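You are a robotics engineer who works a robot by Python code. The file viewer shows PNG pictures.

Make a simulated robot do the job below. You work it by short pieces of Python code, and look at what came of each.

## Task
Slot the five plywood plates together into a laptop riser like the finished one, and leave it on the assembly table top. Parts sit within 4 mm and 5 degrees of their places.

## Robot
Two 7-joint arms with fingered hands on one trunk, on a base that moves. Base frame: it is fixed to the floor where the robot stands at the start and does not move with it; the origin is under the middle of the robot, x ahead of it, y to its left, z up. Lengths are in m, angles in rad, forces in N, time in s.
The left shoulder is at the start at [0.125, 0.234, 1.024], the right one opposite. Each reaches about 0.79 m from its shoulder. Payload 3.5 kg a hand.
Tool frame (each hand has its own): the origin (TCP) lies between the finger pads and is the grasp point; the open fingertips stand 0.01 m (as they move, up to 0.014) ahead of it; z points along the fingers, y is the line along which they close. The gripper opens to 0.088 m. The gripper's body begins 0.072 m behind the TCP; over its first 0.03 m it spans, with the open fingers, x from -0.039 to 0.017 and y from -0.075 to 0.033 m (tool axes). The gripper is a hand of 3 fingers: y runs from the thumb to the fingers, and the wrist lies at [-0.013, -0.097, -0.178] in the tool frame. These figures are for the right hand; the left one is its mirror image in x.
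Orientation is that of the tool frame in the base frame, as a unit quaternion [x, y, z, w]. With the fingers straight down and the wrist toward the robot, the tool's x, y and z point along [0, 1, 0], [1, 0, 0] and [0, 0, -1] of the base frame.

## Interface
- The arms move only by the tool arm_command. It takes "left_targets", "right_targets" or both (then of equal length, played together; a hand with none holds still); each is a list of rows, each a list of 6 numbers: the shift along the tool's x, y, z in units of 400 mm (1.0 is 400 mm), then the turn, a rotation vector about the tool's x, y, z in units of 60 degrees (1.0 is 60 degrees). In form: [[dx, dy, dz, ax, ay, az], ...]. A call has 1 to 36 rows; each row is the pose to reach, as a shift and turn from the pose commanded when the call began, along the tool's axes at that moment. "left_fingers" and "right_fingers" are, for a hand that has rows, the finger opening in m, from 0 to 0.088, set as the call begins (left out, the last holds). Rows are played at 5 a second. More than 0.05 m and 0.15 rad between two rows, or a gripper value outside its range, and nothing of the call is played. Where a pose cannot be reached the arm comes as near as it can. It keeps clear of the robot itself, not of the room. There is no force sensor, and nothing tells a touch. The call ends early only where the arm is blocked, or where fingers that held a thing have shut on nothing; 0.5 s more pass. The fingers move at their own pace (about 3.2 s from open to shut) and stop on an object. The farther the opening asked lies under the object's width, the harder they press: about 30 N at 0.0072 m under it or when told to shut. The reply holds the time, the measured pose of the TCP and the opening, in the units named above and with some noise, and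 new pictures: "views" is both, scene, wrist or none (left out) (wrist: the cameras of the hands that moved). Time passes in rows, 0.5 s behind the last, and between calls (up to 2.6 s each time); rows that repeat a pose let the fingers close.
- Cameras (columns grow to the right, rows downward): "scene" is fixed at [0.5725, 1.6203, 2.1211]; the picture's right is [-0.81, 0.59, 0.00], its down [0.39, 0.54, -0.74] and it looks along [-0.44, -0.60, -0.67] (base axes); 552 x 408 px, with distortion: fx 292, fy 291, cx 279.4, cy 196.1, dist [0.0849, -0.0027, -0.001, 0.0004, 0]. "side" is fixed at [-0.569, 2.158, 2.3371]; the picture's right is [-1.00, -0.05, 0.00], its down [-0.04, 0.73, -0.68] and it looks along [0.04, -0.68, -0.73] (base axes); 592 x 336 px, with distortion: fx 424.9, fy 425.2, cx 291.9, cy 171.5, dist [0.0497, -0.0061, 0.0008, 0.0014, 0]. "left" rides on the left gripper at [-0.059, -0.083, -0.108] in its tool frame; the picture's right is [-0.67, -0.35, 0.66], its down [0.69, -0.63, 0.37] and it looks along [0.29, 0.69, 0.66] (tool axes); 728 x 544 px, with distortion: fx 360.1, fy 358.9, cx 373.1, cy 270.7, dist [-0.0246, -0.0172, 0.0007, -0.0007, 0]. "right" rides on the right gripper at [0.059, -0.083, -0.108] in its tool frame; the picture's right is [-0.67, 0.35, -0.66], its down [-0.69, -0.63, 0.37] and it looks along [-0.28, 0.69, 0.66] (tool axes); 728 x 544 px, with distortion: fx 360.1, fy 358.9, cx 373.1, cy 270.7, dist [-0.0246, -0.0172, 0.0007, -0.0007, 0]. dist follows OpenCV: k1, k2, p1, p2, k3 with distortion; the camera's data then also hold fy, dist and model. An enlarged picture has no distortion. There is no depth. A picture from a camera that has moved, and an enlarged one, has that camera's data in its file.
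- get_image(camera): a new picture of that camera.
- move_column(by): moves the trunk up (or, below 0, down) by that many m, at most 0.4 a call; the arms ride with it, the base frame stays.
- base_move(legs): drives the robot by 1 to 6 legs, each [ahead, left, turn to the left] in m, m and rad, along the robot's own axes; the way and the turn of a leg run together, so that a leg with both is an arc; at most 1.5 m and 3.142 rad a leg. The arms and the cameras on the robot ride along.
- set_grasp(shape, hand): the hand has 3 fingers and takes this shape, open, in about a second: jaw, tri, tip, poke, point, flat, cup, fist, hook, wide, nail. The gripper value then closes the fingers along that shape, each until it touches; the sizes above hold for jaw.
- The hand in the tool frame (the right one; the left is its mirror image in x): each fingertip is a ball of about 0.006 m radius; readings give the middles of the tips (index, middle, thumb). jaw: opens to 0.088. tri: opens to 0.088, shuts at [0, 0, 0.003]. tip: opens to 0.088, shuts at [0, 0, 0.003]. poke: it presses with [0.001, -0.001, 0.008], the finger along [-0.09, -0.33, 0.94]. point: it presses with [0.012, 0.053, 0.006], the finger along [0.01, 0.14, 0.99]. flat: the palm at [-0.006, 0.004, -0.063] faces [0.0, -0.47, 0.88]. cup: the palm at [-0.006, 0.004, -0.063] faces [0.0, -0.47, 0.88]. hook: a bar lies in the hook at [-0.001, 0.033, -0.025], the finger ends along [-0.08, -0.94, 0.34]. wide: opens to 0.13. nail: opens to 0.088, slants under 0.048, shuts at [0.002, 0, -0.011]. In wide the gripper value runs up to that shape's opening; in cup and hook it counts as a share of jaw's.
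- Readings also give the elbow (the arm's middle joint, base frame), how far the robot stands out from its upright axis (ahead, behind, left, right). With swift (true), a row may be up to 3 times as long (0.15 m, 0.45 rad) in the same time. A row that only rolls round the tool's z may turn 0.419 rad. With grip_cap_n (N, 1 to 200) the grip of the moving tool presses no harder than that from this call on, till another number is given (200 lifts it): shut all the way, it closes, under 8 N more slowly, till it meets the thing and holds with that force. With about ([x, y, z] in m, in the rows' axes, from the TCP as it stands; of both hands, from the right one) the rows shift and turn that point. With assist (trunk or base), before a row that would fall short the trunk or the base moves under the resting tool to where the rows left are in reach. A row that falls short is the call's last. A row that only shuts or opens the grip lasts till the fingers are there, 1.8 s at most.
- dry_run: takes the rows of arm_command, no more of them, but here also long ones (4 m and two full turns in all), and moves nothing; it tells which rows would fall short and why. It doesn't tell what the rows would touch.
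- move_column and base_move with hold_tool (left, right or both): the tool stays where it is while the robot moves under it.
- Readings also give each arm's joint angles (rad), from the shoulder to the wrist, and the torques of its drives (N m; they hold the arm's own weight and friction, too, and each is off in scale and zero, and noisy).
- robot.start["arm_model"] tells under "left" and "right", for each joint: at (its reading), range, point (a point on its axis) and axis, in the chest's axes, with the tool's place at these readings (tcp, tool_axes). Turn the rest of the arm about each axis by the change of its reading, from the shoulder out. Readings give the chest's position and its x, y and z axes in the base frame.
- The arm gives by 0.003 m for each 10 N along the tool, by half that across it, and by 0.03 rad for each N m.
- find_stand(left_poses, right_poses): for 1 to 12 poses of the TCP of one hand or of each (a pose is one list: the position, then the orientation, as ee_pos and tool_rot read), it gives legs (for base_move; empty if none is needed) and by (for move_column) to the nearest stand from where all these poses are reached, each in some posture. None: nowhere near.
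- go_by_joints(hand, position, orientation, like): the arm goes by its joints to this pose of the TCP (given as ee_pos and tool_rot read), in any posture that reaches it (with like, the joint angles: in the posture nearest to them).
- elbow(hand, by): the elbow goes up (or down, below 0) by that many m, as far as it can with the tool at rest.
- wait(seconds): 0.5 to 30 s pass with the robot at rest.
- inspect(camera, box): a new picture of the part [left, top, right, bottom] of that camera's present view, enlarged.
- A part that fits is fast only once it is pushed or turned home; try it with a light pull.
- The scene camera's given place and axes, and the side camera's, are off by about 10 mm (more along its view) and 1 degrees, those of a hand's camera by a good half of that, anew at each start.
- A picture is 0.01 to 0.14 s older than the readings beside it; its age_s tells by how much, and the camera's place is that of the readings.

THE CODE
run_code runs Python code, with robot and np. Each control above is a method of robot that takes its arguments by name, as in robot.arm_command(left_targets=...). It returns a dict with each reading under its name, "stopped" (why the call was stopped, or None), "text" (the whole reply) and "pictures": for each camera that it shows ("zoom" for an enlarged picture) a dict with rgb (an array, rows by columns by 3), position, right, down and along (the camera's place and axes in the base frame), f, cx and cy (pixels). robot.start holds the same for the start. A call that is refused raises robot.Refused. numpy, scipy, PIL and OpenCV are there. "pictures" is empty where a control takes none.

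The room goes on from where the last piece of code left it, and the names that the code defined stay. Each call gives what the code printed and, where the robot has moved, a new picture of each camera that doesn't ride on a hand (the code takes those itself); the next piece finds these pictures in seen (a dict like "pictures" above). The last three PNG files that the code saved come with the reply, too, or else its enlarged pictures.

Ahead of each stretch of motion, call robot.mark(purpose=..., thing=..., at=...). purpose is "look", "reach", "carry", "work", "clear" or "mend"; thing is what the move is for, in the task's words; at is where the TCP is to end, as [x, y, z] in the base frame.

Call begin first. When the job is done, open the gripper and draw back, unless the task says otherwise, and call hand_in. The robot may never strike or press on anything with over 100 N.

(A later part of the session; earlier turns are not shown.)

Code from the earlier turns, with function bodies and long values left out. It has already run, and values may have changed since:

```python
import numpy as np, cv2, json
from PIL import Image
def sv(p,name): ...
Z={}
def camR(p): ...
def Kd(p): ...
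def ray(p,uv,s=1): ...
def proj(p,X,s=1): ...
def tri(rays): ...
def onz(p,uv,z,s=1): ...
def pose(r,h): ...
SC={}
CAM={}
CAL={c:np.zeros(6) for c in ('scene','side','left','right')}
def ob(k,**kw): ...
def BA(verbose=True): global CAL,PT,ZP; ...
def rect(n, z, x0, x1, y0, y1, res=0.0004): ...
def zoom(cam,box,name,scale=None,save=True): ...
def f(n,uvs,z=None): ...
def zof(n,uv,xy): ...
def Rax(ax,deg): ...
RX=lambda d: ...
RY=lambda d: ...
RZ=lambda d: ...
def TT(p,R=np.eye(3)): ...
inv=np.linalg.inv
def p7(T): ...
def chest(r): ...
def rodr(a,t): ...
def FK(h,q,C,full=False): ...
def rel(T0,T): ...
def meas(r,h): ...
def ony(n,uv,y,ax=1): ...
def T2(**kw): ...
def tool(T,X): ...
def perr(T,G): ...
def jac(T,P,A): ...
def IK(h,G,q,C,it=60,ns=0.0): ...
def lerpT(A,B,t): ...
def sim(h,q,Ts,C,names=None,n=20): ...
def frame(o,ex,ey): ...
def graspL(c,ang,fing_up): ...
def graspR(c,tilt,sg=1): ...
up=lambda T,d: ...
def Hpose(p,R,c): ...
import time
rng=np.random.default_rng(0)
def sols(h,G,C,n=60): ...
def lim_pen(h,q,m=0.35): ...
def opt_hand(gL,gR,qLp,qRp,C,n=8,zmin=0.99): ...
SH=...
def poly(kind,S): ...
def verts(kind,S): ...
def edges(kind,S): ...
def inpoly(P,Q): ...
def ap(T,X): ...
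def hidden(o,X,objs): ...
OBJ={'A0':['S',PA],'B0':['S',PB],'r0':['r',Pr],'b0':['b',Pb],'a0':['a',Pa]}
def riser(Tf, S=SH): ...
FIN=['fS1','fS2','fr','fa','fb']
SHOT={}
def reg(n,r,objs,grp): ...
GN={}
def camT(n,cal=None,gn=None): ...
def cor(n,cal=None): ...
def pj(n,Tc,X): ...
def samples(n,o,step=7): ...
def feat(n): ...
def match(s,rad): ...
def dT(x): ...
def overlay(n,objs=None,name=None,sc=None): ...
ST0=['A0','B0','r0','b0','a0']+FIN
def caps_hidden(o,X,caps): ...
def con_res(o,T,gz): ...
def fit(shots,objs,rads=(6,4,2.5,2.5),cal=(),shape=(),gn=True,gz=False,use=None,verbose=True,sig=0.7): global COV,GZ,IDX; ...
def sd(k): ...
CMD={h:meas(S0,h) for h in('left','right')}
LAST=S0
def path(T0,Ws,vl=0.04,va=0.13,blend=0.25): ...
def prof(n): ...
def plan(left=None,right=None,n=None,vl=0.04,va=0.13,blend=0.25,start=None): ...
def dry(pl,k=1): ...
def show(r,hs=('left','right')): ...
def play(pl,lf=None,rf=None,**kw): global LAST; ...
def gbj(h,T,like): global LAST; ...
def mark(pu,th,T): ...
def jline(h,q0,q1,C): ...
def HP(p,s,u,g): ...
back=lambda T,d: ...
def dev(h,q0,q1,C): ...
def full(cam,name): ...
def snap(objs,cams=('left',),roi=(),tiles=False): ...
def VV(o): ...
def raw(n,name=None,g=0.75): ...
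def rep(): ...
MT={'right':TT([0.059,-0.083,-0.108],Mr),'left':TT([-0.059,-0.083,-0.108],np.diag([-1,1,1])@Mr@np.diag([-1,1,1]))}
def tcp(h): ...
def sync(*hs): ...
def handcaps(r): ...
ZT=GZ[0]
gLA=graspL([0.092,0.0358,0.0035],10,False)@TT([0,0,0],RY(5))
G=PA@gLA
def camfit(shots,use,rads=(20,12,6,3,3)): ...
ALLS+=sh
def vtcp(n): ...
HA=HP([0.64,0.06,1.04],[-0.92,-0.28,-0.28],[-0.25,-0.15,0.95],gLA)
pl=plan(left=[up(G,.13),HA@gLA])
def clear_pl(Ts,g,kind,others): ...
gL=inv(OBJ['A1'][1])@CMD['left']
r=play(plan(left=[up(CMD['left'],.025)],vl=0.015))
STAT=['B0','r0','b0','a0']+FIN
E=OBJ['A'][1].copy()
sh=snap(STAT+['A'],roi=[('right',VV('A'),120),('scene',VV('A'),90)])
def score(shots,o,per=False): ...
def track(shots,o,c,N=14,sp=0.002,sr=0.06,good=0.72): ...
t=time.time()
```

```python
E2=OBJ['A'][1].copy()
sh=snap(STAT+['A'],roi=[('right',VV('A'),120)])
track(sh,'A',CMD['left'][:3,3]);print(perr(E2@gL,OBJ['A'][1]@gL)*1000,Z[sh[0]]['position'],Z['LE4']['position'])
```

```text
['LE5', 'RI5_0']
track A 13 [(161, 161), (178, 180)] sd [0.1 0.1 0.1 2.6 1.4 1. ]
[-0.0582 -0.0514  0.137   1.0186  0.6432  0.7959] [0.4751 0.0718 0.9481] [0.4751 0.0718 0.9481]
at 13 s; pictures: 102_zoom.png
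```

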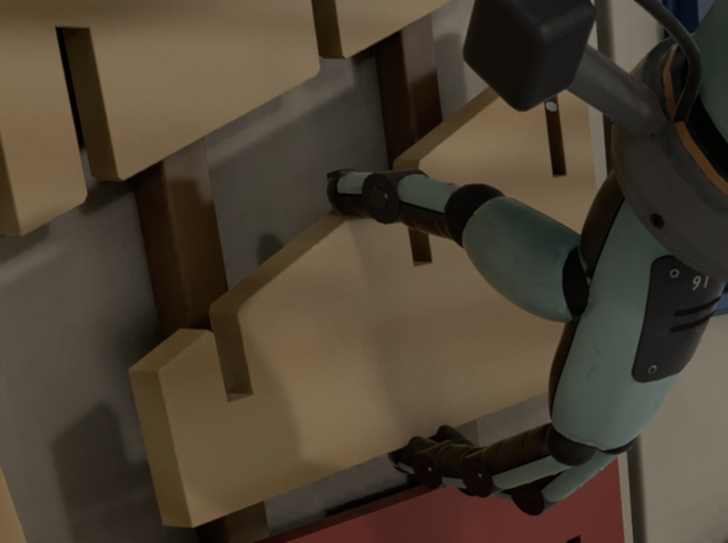

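```python
gL=inv(OBJ['A'][1])@CMD['left']
pl=plan(left=[up(G,.12),HA@gLA],vl=0.035,va=0.12);dry(pl)
r=play(pl,lf=0.057,grip_cap_n=27);print(r['left_fingertips'])
OBJ['A']=['S',CMD['left']@inv(gL)];E=OBJ['A'][1].copy()
sh=snap(STAT+['A'],cams=('left','right'),roi=[('right',VV('A'),120),('scene',VV('A'),90)])
def track(shots,o,c,N=12,sp=0.002,sr=0.05,good=0.8,extra=()):
    T0=OBJ[o][1].copy();best=(-1,None);st=[b for b in SHOT[shots[0]]['objs'] if b!=o]
    fit(shots,[],rads=(12,7,4,2.5),use=st,verbose=False);g0={k:v.copy() for k,v in GN.items()}
    for i in range(N):
        GN.update({k:v.copy() for k,v in g0.items()})
        OBJ[o][1]=TT(c)@dT(np.r_[rng.normal(0,sp,3),rng.normal(0,sr,3)]*(i>0))@TT(-np.array(c))@(T0 if i%2==0 else best[1])
        fit(shots,[o],rads=(24,14,14,8,5),gn=False,use=[o],verbose=False);fit(shots,[o],rads=(6,3),verbose=False);s=score(shots,o)
        if s>best[0]: best=(s,OBJ[o][1].copy(),{k:v.copy() for k,v in GN.items()})
        if s>good: break
    OBJ[o][1]=best[1];GN.update(best[2]);fit(shots,[o]+list(extra),rads=(5,3,2.5),verbose=False);print('track',o,i,score(shots,o,True),'sd',(sd(('o',o))*1000).round(1))
track(sh,'A',CMD['left'][:3,3]);print(perr(E@gL,OBJ['A'][1]@gL)*1000)
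print(ap(inv(OBJ['A'][1])@vtcp(sh[0]),LAST['left_fingertips']))
overlay(sh[1]);overlay(sh[3]);
```

```text
dry 23 every row is in reach
left [0.6414, 0.0607, 1.0403] err [ 1.4  0.7  0.3  3.2  0.7 -2.7] w 0.0686 q [ 1.63  1.   -0.74  1.5   2.27 -1.45  3.02] elb [0.3795, 0.3949, 1.0328]
t 17.7 stopped None chest [0.0682, -0.0002, 1.0219]
{"left joints allow a turn about the tool's z of": [6.283, -0.349]}
[[-0.0047, 0.0387, 0.0035], [0.0088, 0.0417, 0.003], [-0.0002, -0.0398, 0.0026]]
['RI6', 'LE6', 'RI6_0', 'SC6_1']
track A 0 [(106, 129), (151, 171), (357, 393), (64, 64)] sd [0.1 0.1 0.1 1.6 0.8 0.5]
[  1.6235  -0.9155   3.2625   5.5619 -15.4213 -38.0324]
[[ 0.2042  0.1839 -0.0702]
 [ 0.2164  0.1786 -0.0666]
 [ 0.2129  0.1833 -0.1484]]
at 18 s; pictures: scene, side, LE6_o.png, SC6_1_o.png
```

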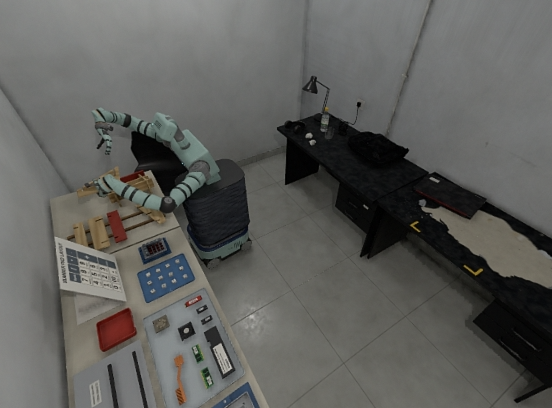

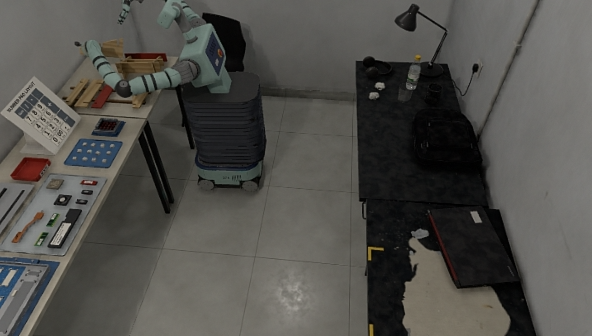

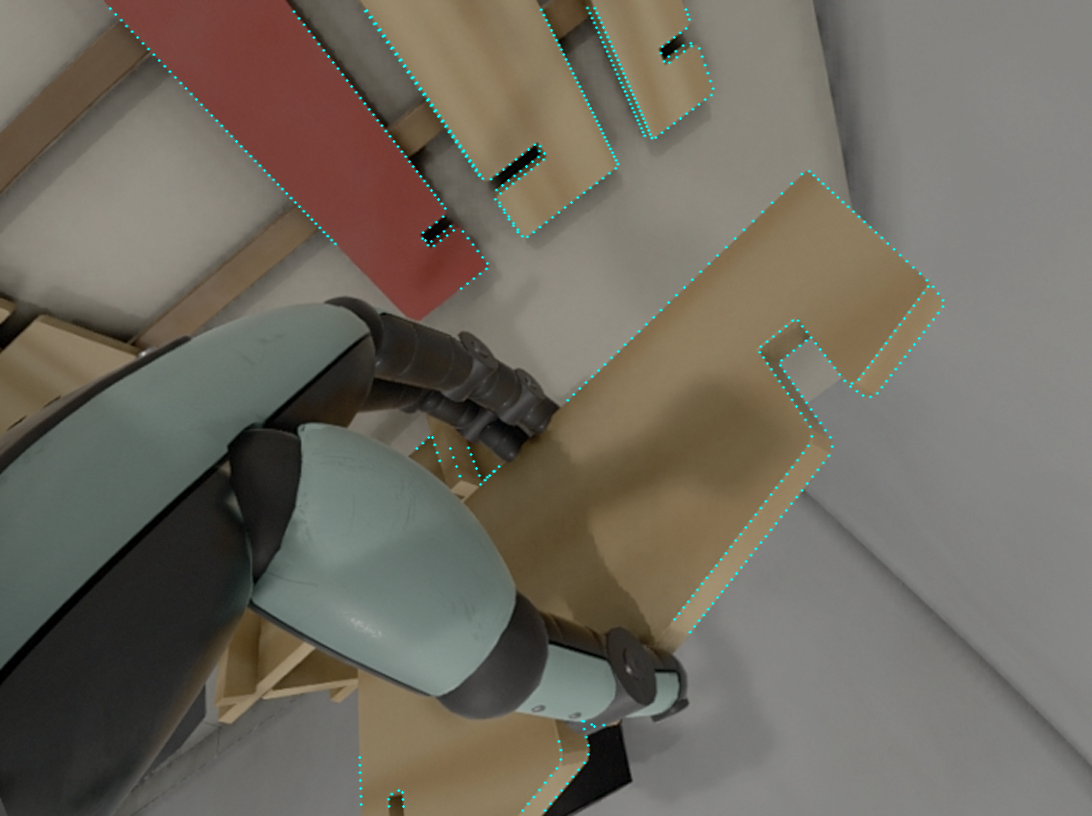

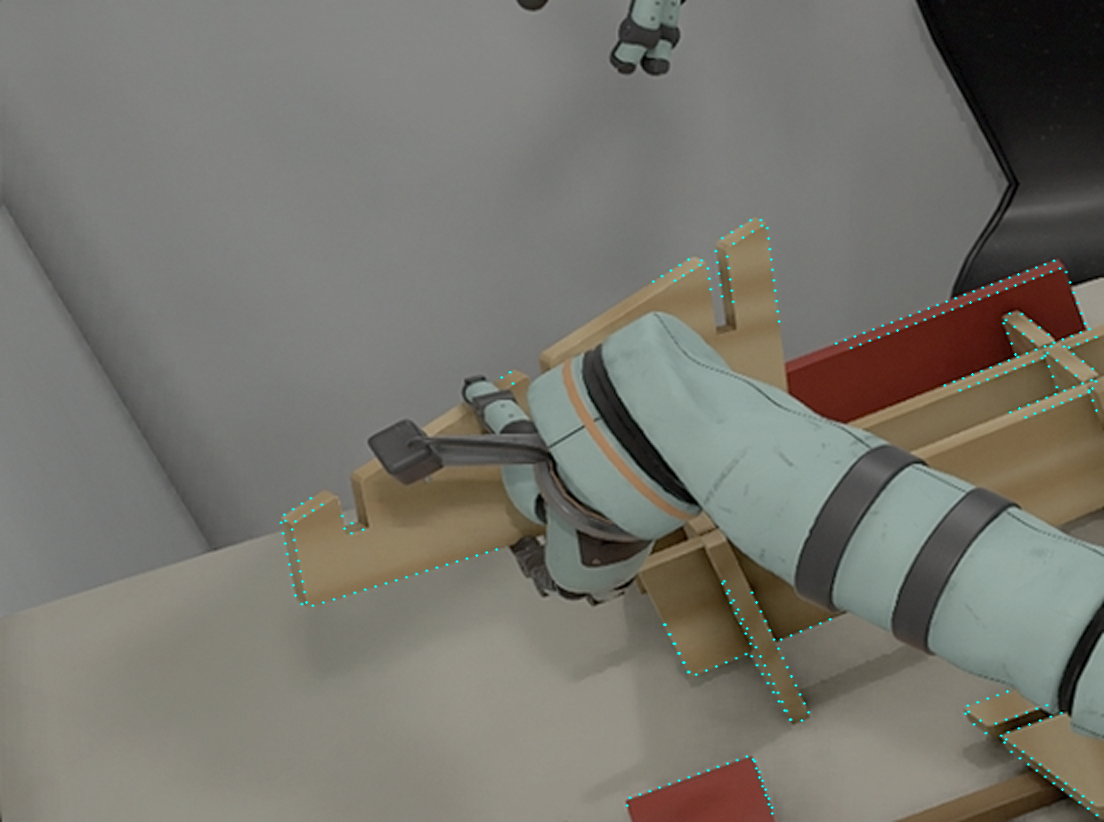

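```python
def tips(h,w):
    m=1 if h=='right' else -1;y=w/2+.006;return [[.005*m,y,.003],[-.009*m,y,.003],[0,-y,.003]]
def hpts(h,T,w):
    r=dict(LAST);p=p7(T);r[h+'_ee_pos']=p[:3];r[h+'_tool_rot']=p[3:];r[h+'_fingertips']=tips(h,w)
    c=handcaps(r);c=(c[:10]+[c[24]]) if h=='left' else (c[12:22]+[c[25]])
    return np.array([[*(a+(b-a)*t),rr-.003] for a,b,rr in c for t in np.linspace(0,1,7)])
def hh(A,B): return (np.linalg.norm(A[:,None,:3]-B[None,:,:3],axis=2)-A[:,None,3]-B[None,:,3]).min()
def hp(A,kind,T):
    X=ap(inv(T),A[:,:3]);P=poly(kind,SH);e=np.roll(P,-1,0)-P;t=np.clip(((X[:,None,:2]-P)*e).sum(2)/(e*e).sum(1),0,1)
    d=np.linalg.norm(X[:,None,:2]-P-t[...,None]*e,axis=2).min(1)*~inpoly(P,X[:,:2]);return (np.hypot(d,np.clip(np.abs(X[:,2])-.0045,0,None))-A[:,3]).min()
def first(sh,c): return [n for n in sh if CAM[n]==c][0]
print(ap(inv(OBJ['A'][1])@vtcp(first(sh,'left')),LAST['left_fingertips']))
for h in CMD: print(h,(perr(CMD[h],vtcp(first(sh,h)))*1000).round(1))
gRS=graspR([0.138,0.069,0],25)
GR=OBJ['A'][1]@gRS
pl=plan(right=[back(GR,.085),GR],vl=0.03);dry(pl)
HL=hpts('left',CMD['left'],.07)
print([int(1000*hh(HL,hpts('right',T,.06))) for T in pl['right']],[int(1000*hp(hpts('right',T,.04),*OBJ['A'])) for T in pl['right']])
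```

```text
[[ 0.093  -0.0032 -0.0016]
 [ 0.1066 -0.0039  0.0007]
 [ 0.0835  0.0748 -0.0002]]
left [ 2.1 -1.1  2.6  0.9  1.7 -1.5]
right [ 0.5  0.6  0.2 -0.4  0.5 -0.2]
dry 9 every row is in reach
[156, 139, 121, 106, 92, 69, 46, 32, 29] [82, 64, 45, 34, 25, 18, 13, 11, 9]
at 18 s; pictures: scene, side
```

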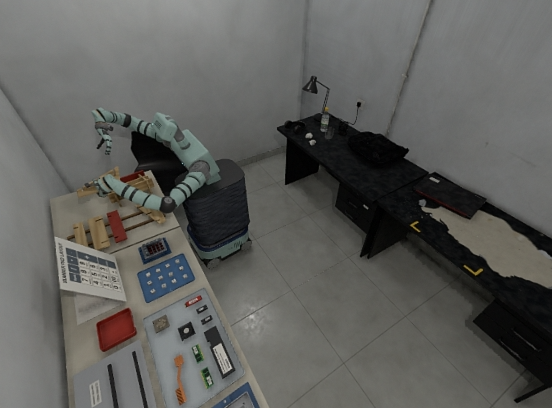

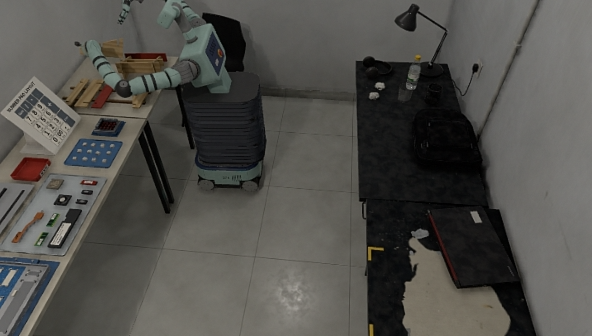

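```python
OBJ['A2']=['S',OBJ['A'][1].copy()]
def keep(sh,old,new):
    for n in sh: SHOT[n]['objs']=[new if o==old else o for o in SHOT[n]['objs']]
    ALLS.extend(sh);ALLO.append(new);OBJ[new]=[OBJ[old][0],OBJ[old][1].copy()]
ALLO=ST0+['A1'];keep(sh,'A','A2')
mark('reach','side plate',GR)
pl=plan(right=[back(GR,.085),GR],vl=0.025)
r=play(pl,rf=0.032)
sh=snap(STAT+['A'],cams=('left','right'),roi=[('right',VV('A'),120),('scene',VV('A'),90),('side',VV('A'),98)])
track(sh,'A',CMD['left'][:3,3]);keep(sh,'A','A3')
fit(ALLS,ALLO,rads=(4,2.5,2.5),cal=list(CAL),gz=True,verbose=False);rep()
for h in CMD: print(h,(perr(CMD[h],vtcp(first(sh,h)))*1000).round(1),ap(inv(OBJ['A3'][1])@vtcp(first(sh,h)),LAST[h+'_fingertips']))
print({k:(v*1000).round(1) for k,v in GN.items()})
overlay(first(sh,'right'));overlay(sh[-1]);
```

```text
right [0.5914, 0.0367, 1.0595] err [-0.5  0.9 -1.4 -2.1 -1.5  4.1] w 0.0323 q [ 1.92  0.88 -0.97  1.6   2.11 -1.12 -0.67] elb [0.4038, -0.337, 1.0907]
t 21.0 stopped None chest [0.0676, 0.0001, 1.023]
{"right joints allow a turn about the tool's z of": [2.443, -3.665]}
['LE7', 'RI7', 'RI7_0', 'SC7_1', 'SI7_2']
track A 0 [(146, 161), (213, 270), (254, 334), (47, 47), (54, 60)] sd [0.1 0.1 0.1 1.7 0.8 0.6]
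{'t': 8.72, 'w': 9.47, 'ch': 1.4, 'L': 220.02, 'h0': 39.87, 'h1': 119.95, 's1': 24.9, 's2': 109.98, 's3': 195.08, 'b1': 27.87, 'b2': 51.96, 'b3': 71.95, 'CL': 260.07, 'sp': 95.06, 'Hr': 57.81, 'dr': 20.28, 'Ha': 46.03, 'da': 22.12, 'Hb': 70.87, 'db': 36.21} [0.8006 0.8169] [0.0004 0.0004]
scene [ 0.0094  0.0031 -0.0166 -0.0069  0.0097 -0.0168] [0.0013 0.0011 0.001  0.0005 0.0007 0.0006]
side [ 0.0048  0.0023 -0.0096  0.0004 -0.0041  0.0063] [0.0018 0.0014 0.0012 0.0005 0.0006 0.0006]
left [-0.0027 -0.0043  0.0088 -0.0094 -0.0024 -0.0006] [0.0005 0.0005 0.0006 0.0006 0.0006 0.0007]
right [-0.0043  0.0011  0.0026  0.0028 -0.0046  0.0006] [0.0005 0.0005 0.0006 0.0009 0.0006 0.0006]
left [ 1.6 -0.4  2.3  2.5  0.3 -2.8] [[ 0.0933 -0.0035 -0.0008]
 [ 0.1069 -0.0042  0.0015]
 [ 0.0839  0.0745  0.0003]]
right [-0.1  0.2 -0.8 -1.   0.   1.9] [[ 0.1413  0.0624  0.0222]
 [ 0.1288  0.0692  0.0212]
 [ 0.1374  0.0666 -0.023 ]]
{(0, 'left'): array([-1. , -0.2,  0.1, -0.1, -0.6,  0.3]), (0, 'right'): array([-0.9,  0. , -0.5,  0.5, -0. , -0.7]), (1, 'left'): array([-1. ,  0. ,  0.2,  0.2, -0.1, -0.3]), (2, 'right'): array([-0.1,  0.2,  0.2, -0.6, -0.6,  0.7]), (3, 'left'): array([ 1.4, -0.2, -0.5, -0. , -0.1, -0.3]), (3, 'right'): array([-0.3, -0.3,  0.6, -0.1, -0.3,  0. ]), (4, 'left'): array([ 1.2, -0.2, -0.2,  0.5,  1.6,  0.3]), (4, 'right'): array([ 0.2, -0.2, -0. , -0.5,  0. ,  0.4]), (5, 'left'): array([ 1.2, -0.3, -0.3,  0.1,  1.4,  0.7]), (5, 'right'): array([ 0.2, -0.1,  0. , -0.4,  0. ,  0.3]), (6, 'left'): array([ 1.4, -0.4,  0.1, -0.5,  0.6,  0. ]), (6, 'right'): array([ 0.4, -0.1,  0.4, -0.2, -1. ,  0.6]), (7, 'left'): array([ 1.5, -0. ,  0.3,  0.3,  0.4,  0.1]), (7, 'right'): array([-0.2,  0. , -0.6,  0.5,  1.8, -0.5])}
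at 21 s; pictures: scene, side, RI7_o.png, SI7_2_o.png
```

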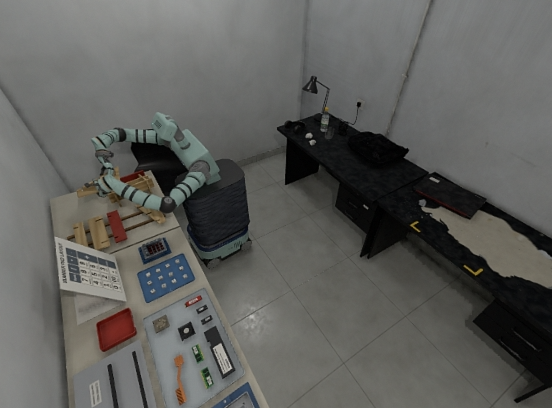

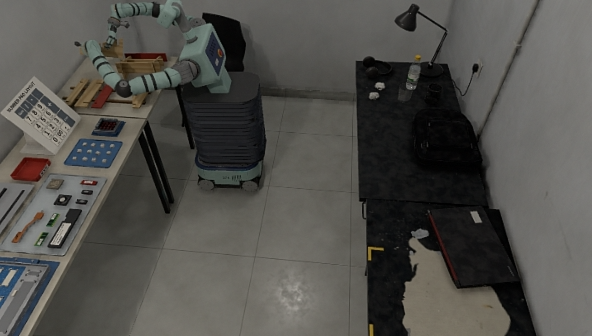

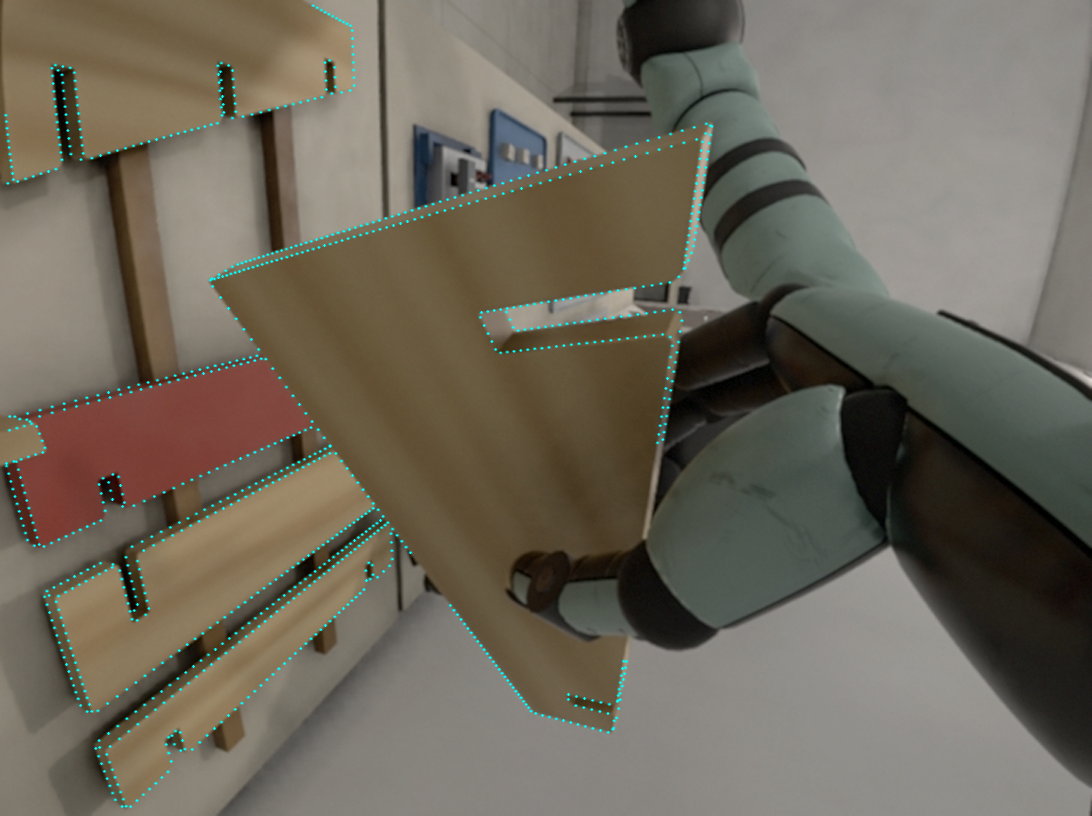

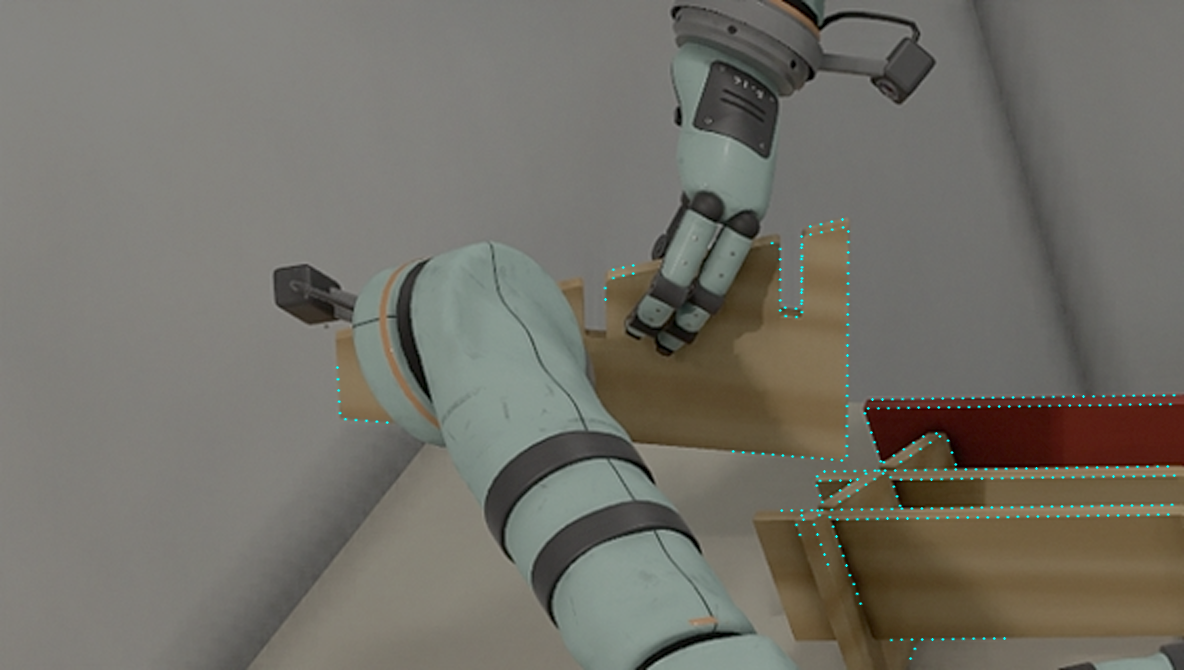

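```python
r=play({'right':[CMD['right']]*2},rf=0.0,grip_cap_n=28);print(r['right_fingertips'])
assert 0.004<r['right_grip_width']<0.011
mark('clear','side plate',back(CMD['left'],.06))
r=play({'left':[CMD['left']]},lf=0.088)
sh=snap(STAT+['A'],cams=('left','right'),roi=[('right',VV('A'),120),('scene',VV('A'),90),('side',VV('A'),98)])
track(sh,'A',CMD['right'][:3,3]);print(perr(OBJ['A3'][1]@gRS,OBJ['A'][1]@gRS)*1000)
for h in CMD: print(h,(perr(CMD[h],vtcp(first(sh,h)))*1000).round(1),ap(inv(OBJ['A'][1])@vtcp(first(sh,h)),LAST[h+'_fingertips']))
overlay(first(sh,'left'));
```

```text
right [0.5913, 0.0369, 1.0597] err [-0.6  1.1 -1.2 -1.4 -1.3  2.3] w 0.0001 q [ 1.92  0.88 -0.97  1.6   2.11 -1.12 -0.67] elb [0.4038, -0.337, 1.0907]
t 22.9 stopped None chest [0.0676, 0.0001, 1.023]
{"right joints allow a turn about the tool's z of": [2.443, -3.665]}
[[0.0046, 0.004, 0.0039], [-0.0058, 0.0046, 0.003], [0.0003, -0.0101, 0.0032]]
Traceback (most recent call last):
  File "code36", line 3, in <module>
    assert 0.004<r['right_grip_width']<0.011
           ^^^^^^^^^^^^^^^^^^^^^^^^^^^^^^^^^
AssertionError
at 23 s; pictures: scene, side
```

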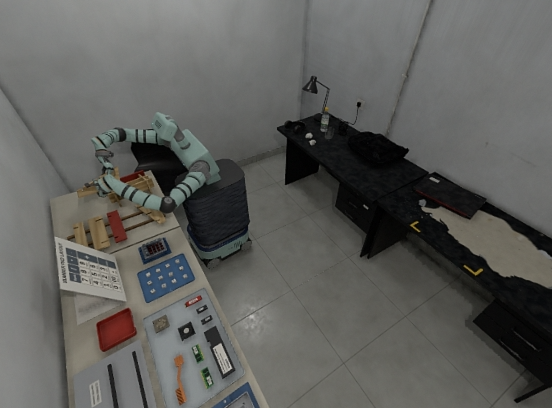

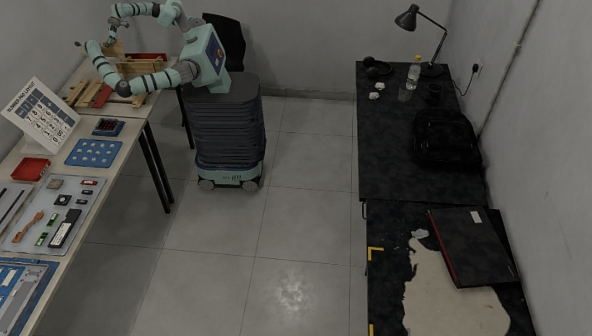

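```python
X=ap(CMD['right'],[[.03,.02,0.02],[-.03,-.02,0.02],[.03,-.02,-.04],[-.03,.02,-.04]])
sh=snap(STAT+['A'],cams=('left','right'),roi=[('right',X,120),('scene',X,40),('side',X,40)])
track(sh,'A',CMD['right'][:3,3]);print(perr(OBJ['A3'][1]@gRS,OBJ['A'][1]@gRS)*1000)
for h in CMD: print(h,(perr(CMD[h],vtcp(first(sh,h)))*1000).round(1),ap(inv(OBJ['A'][1])@vtcp(first(sh,h)),LAST[h+'_fingertips']))
raw(sh[2]);raw(sh[3]);raw(sh[4])
print(robot.dry_run(right_targets=[[0]*6])['text'])
```

```text
['LE8', 'RI8', 'RI8_0', 'SC8_1', 'SI8_2']
track A 0 [(148, 158), (217, 279), (35, 51), (37, 44), (81, 114)] sd [0.1 0.1 0.1 1.6 1.1 0.6]
[-0.0112 -1.1719 -0.1454 -6.2678 -2.547  23.6476]
left [ 1.3 -0.4  2.2  1.2 -1.9 -1.9] [[ 0.0934 -0.0031 -0.0011]
 [ 0.1072 -0.0027  0.0022]
 [ 0.0838  0.0746  0.0003]]
right [-0.4  0.1 -0.4  0.8  0.1  1.4] [[ 0.1404  0.0632  0.005 ]
 [ 0.1314  0.0684  0.0054]
 [ 0.1371  0.0656 -0.0092]]
every row is in reach
right fingertips at the last pose, as now bent (base frame): [[0.589, 0.041, 1.054], [0.595, 0.044, 1.061], [0.597, 0.028, 1.057]]
at 23 s; pictures: scene, side, RI8_0.png, SC8_1.png, SI8_2.png
```

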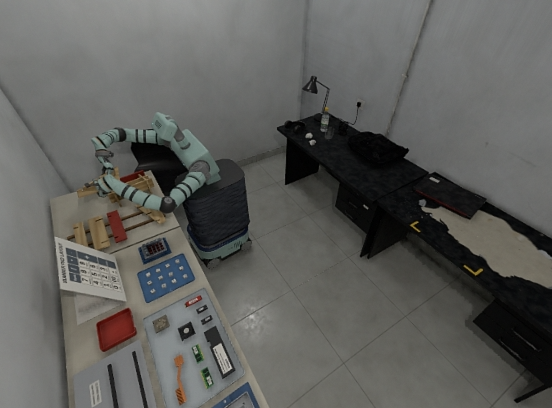

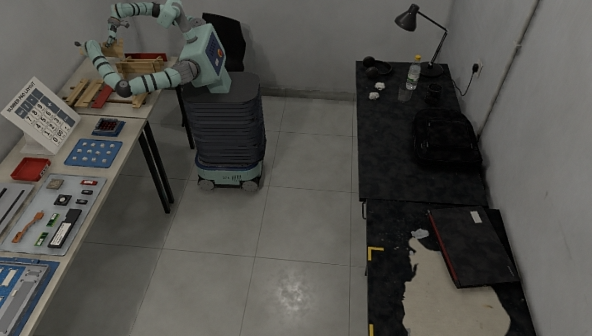

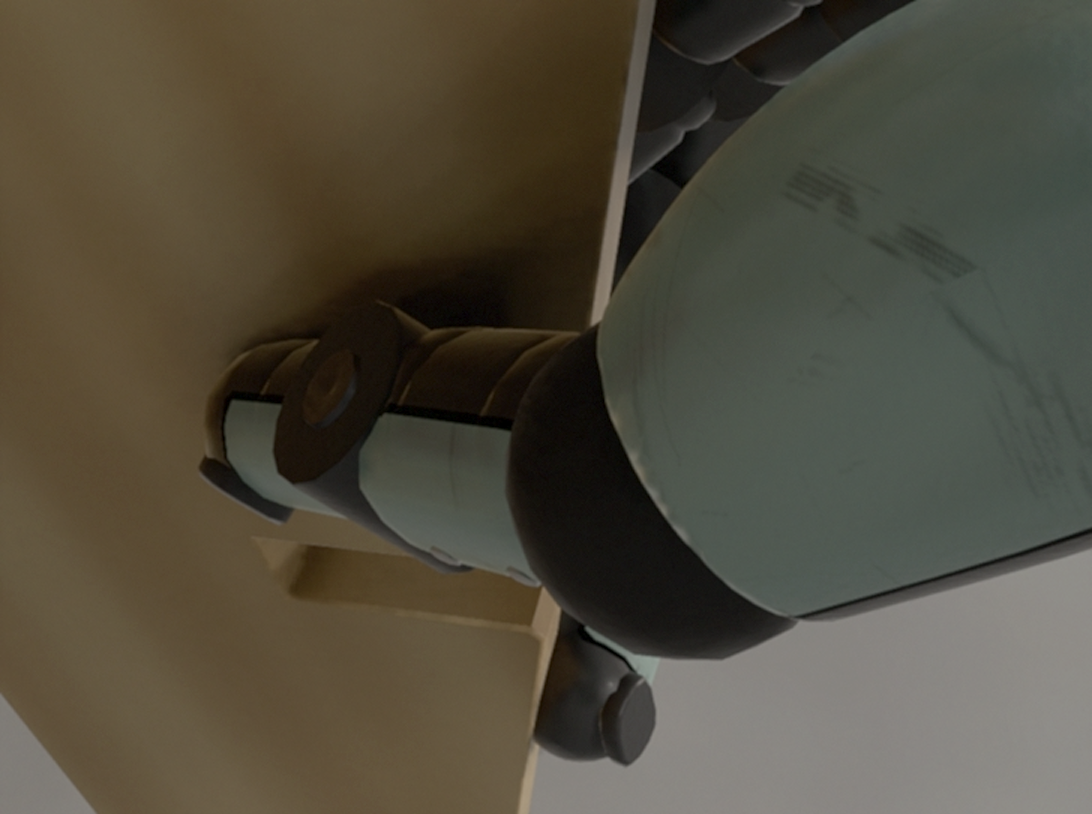

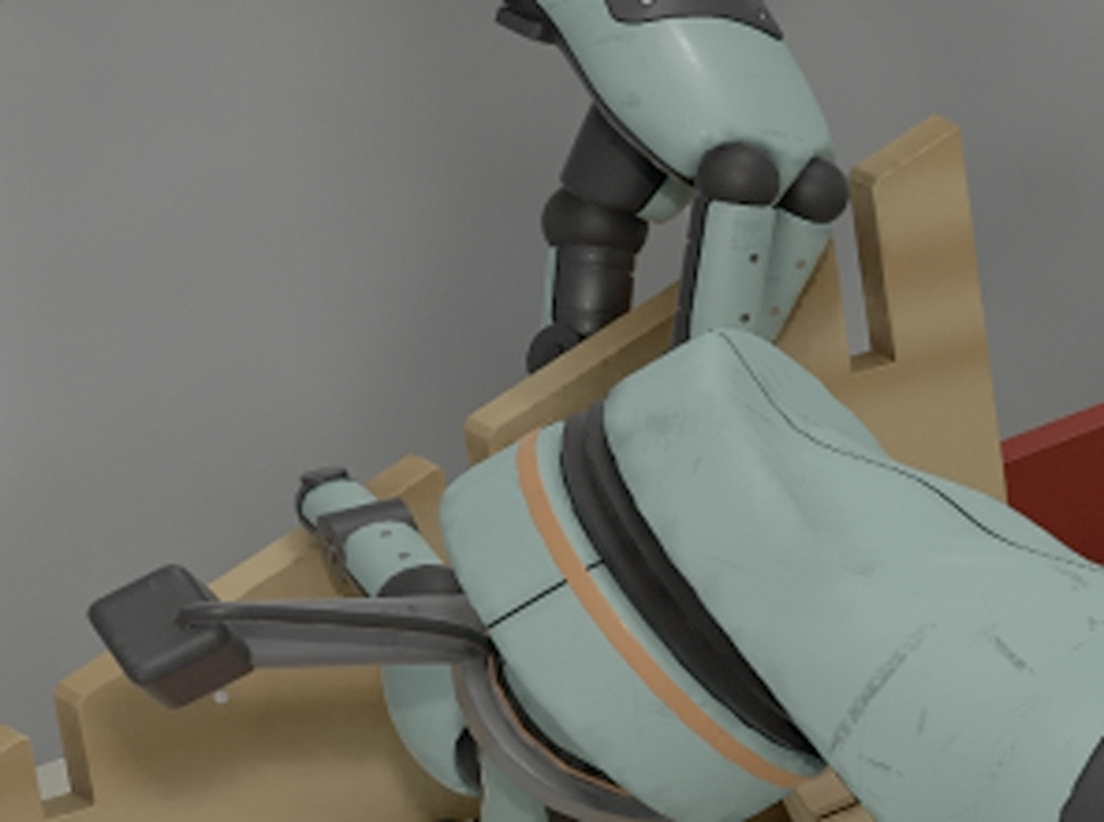

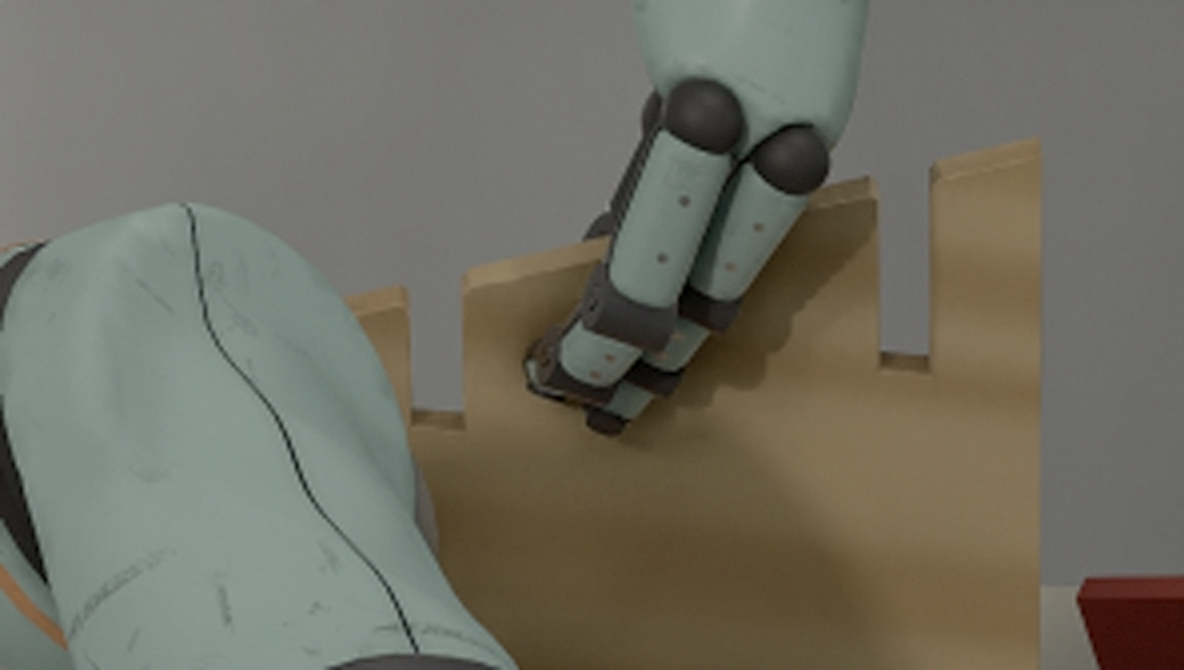

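```python
def tipov(n,h,T):
    im=overlay(n,name='');Tc=camT(n);P=ap(T,LAST[h+'_fingertips'])
    for X_,u in zip(P,(pj(n,Tc,P)+.5)*SC[n]-.5):
        cv2.circle(im,(int(u[0]),int(u[1])),int(0.006*Z[n]['f']*SC[n]/((X_-Tc[:3,3])@Tc[:3,2])),(255,0,255),1,cv2.LINE_AA)
    Image.fromarray(im).save(n+'_t.png')
Tr=vtcp('RI8');tipov('SI8_2','right',Tr);tipov('LE8','right',Tr)
print(LAST['text'])
```

```text
time_s: 22.9
left_ee_pos: [0.6407, 0.0622, 1.0405]
left_tool_rot: [-0.043, 0.734, -0.669, 0.111]
left_grip_width: 0.0685
left_shape: jaw
left_fingertips: [[-0.0042, 0.0384, 0.0039], [0.0098, 0.0403, 0.0028], [-0.0002, -0.0398, 0.0026]]
left_joint angles: [1.627, 1.002, -0.74, 1.504, 2.269, -1.449, 3.014]
left_joint torques: [15.21, 5.47, 5.0, -0.07, 0.17, 0.53, -0.12]
left_elbow: [0.3802, 0.395, 1.0326]
right_ee_pos: [0.5913, 0.0369, 1.0597]
right_tool_rot: [-0.16, 0.921, 0.093, 0.343]
right_grip_width: 0.0001
right_shape: jaw
right_fingertips: [[0.0046, 0.004, 0.0039], [-0.0058, 0.0046, 0.003], [0.0003, -0.0101, 0.0032]]
right_joint angles: [1.92, 0.878, -0.972, 1.599, 2.108, -1.115, -0.667]
right_joint torques: [15.2, 3.15, 7.88, -0.82, 0.05, 0.18, 0.05]
right_elbow: [0.4038, -0.337, 1.0907]
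right joints allow a turn about the tool's z of: [2.443, -3.665]
trunk travel left (down, up): [-0.111, 0.343]
robot x, y, heading: [0.0025, -0.002, -0.001]
stands out: [0.678, 0.239, 0.472, 0.409]
chest position: [0.0676, 0.0001, 1.023]
chest axes: [[0.951, -0.0001, -0.3093], [0.0, 1.0, -0.0004], [0.3093, 0.0004, 0.951]]
at 23 s; pictures: SI8_2_t.png, LE8_t.png
```

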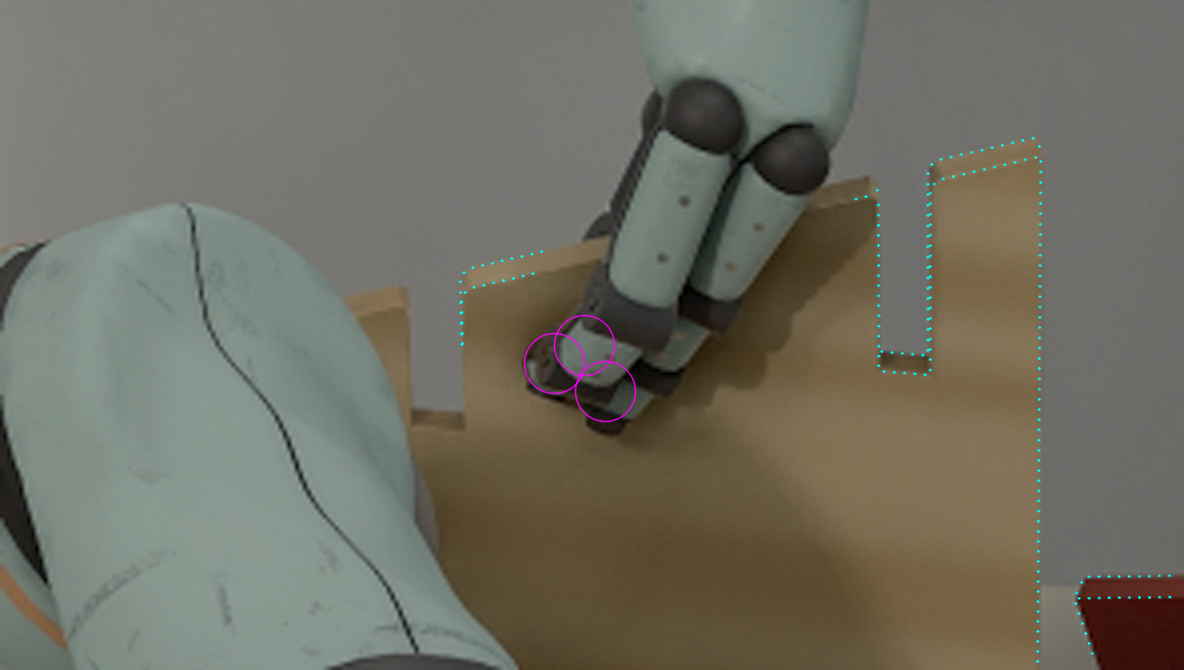

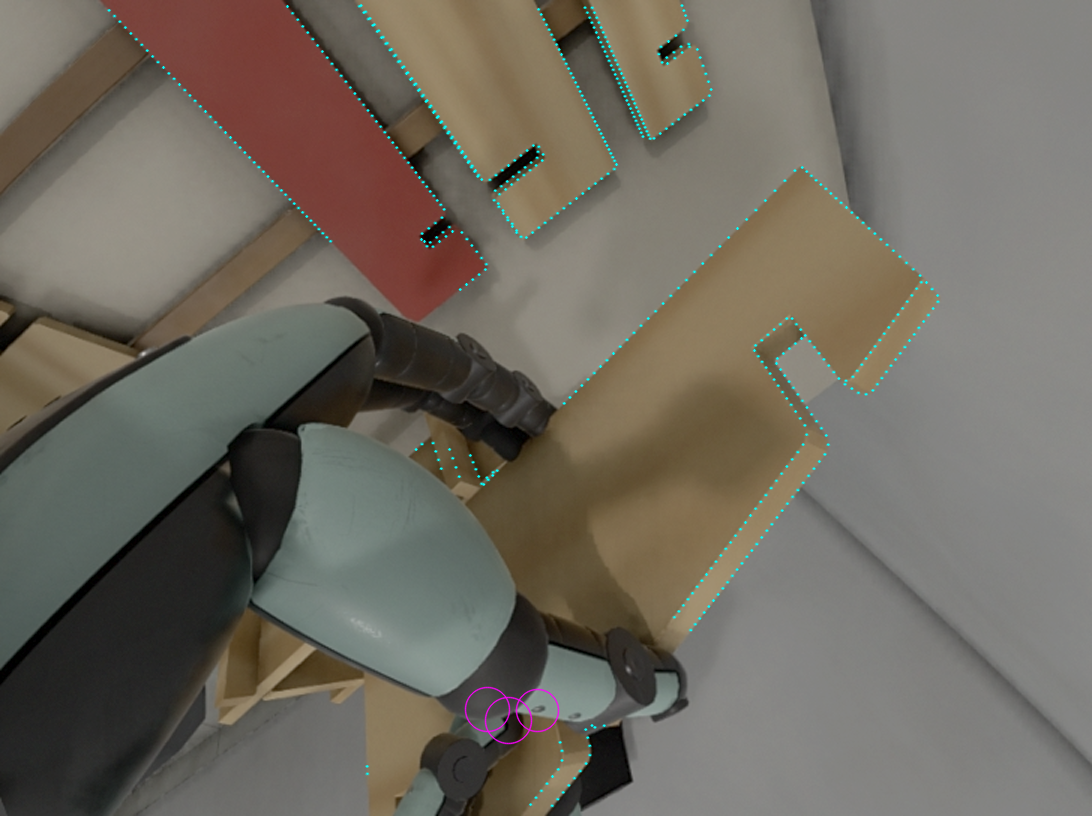

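```python
mark('reach','side plate',GR)
r=play({'right':[CMD['right']]},rf=0.0,grip_cap_n=15);print(r['right_fingertips'])
```

```text
right [0.5911, 0.037, 1.0597] err [-0.8  1.2 -1.2 -0.6  0.7  5. ] w 0.0001 q [ 1.92  0.88 -0.97  1.6   2.11 -1.12 -0.67] elb [0.4038, -0.337, 1.0907]
t 23.5 stopped None chest [0.0676, 0.0001, 1.023]
{"right joints allow a turn about the tool's z of": [2.443, -3.665]}
[[0.0053, 0.0053, 0.0045], [-0.01, 0.0068, 0.0024], [0.0002, -0.0115, 0.0028]]
at 23 s; pictures: scene, side
```

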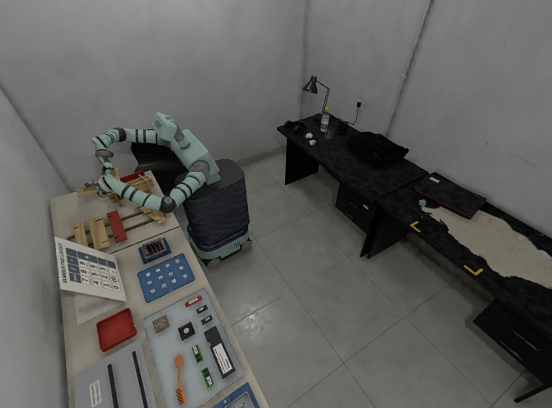

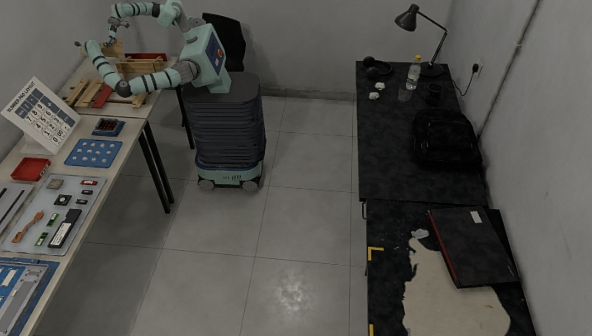

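```python
mark('clear','side plate',back(CMD['left'],.06))
r=play({'left':[CMD['left']]},lf=0.088)
sh=snap(STAT+['A'],cams=('left','right'),roi=[('scene',VV('A'),90),('side',VV('A'),98)])
track(sh,'A',CMD['right'][:3,3]);print(perr(OBJ['A3'][1]@gRS,OBJ['A'][1]@gRS)*1000)
for h in CMD: print(h,(perr(CMD[h],vtcp(first(sh,h)))*1000).round(1),ap(inv(OBJ['A'][1])@vtcp(first(sh,h)),LAST[h+'_fingertips']))
overlay(first(sh,'left'));
zoom('scene',[40,150,200,270],'s4b',save=False)
print('table',f('r1',[(1029,373),(712,0),(302,812)],ZT),f('l2',[(120,135)],ZT),f('l1',[(0,460),(449,0)],ZT))
print([VV(o)[:,0].max().round(4) for o in FIN],VV('a0')[:,1].min())
```

```text
left [0.6407, 0.0622, 1.0407] err [ 0.7  2.2  0.7  0.3  1.8 -4.2] w 0.0876 q [ 1.63  1.   -0.74  1.5   2.27 -1.45  3.02] elb [0.3802, 0.395, 1.0326]
t 24.8 stopped None chest [0.0676, 0.0001, 1.023]
{"left joints allow a turn about the tool's z of": [6.283, -0.349]}
['RI9', 'LE9', 'SC9_0', 'SI9_1']
track A 0 [(236, 290), (154, 161), (49, 50), (57, 66)] sd [0.1 0.2 0.2 2.6 1.3 0.8]
[  0.8997  -0.9384  -0.2302 -24.4771  26.4467  -8.5448]
left [ 1.5 -0.4  2.4  2.3  0.8 -2.8] [[ 0.0929 -0.0121  0.0021]
 [ 0.1065 -0.0116  0.0036]
 [ 0.0834  0.0868  0.0032]]
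right [-0.5  0.1 -0.3 -1.6  0.4  1.7] [[ 0.1408  0.0641  0.006 ]
 [ 0.1308  0.0702  0.0067]
 [ 0.1377  0.0664 -0.0103]]
table [[ 0.9029 -0.3144  0.8006]
 [ 0.9174 -0.1072  0.8006]
 [ 0.5437 -0.2942  0.8006]] [[0.9394 0.3116 0.8006]] [[ 0.9394  0.282   0.8006]
 [ 0.921  -0.0345  0.8006]]
[np.float64(0.5971), np.float64(0.4075), np.float64(0.6262), np.float64(0.6211), np.float64(0.6157)] 0.02316778850583681
at 25 s; pictures: scene, side, LE9_o.png
```

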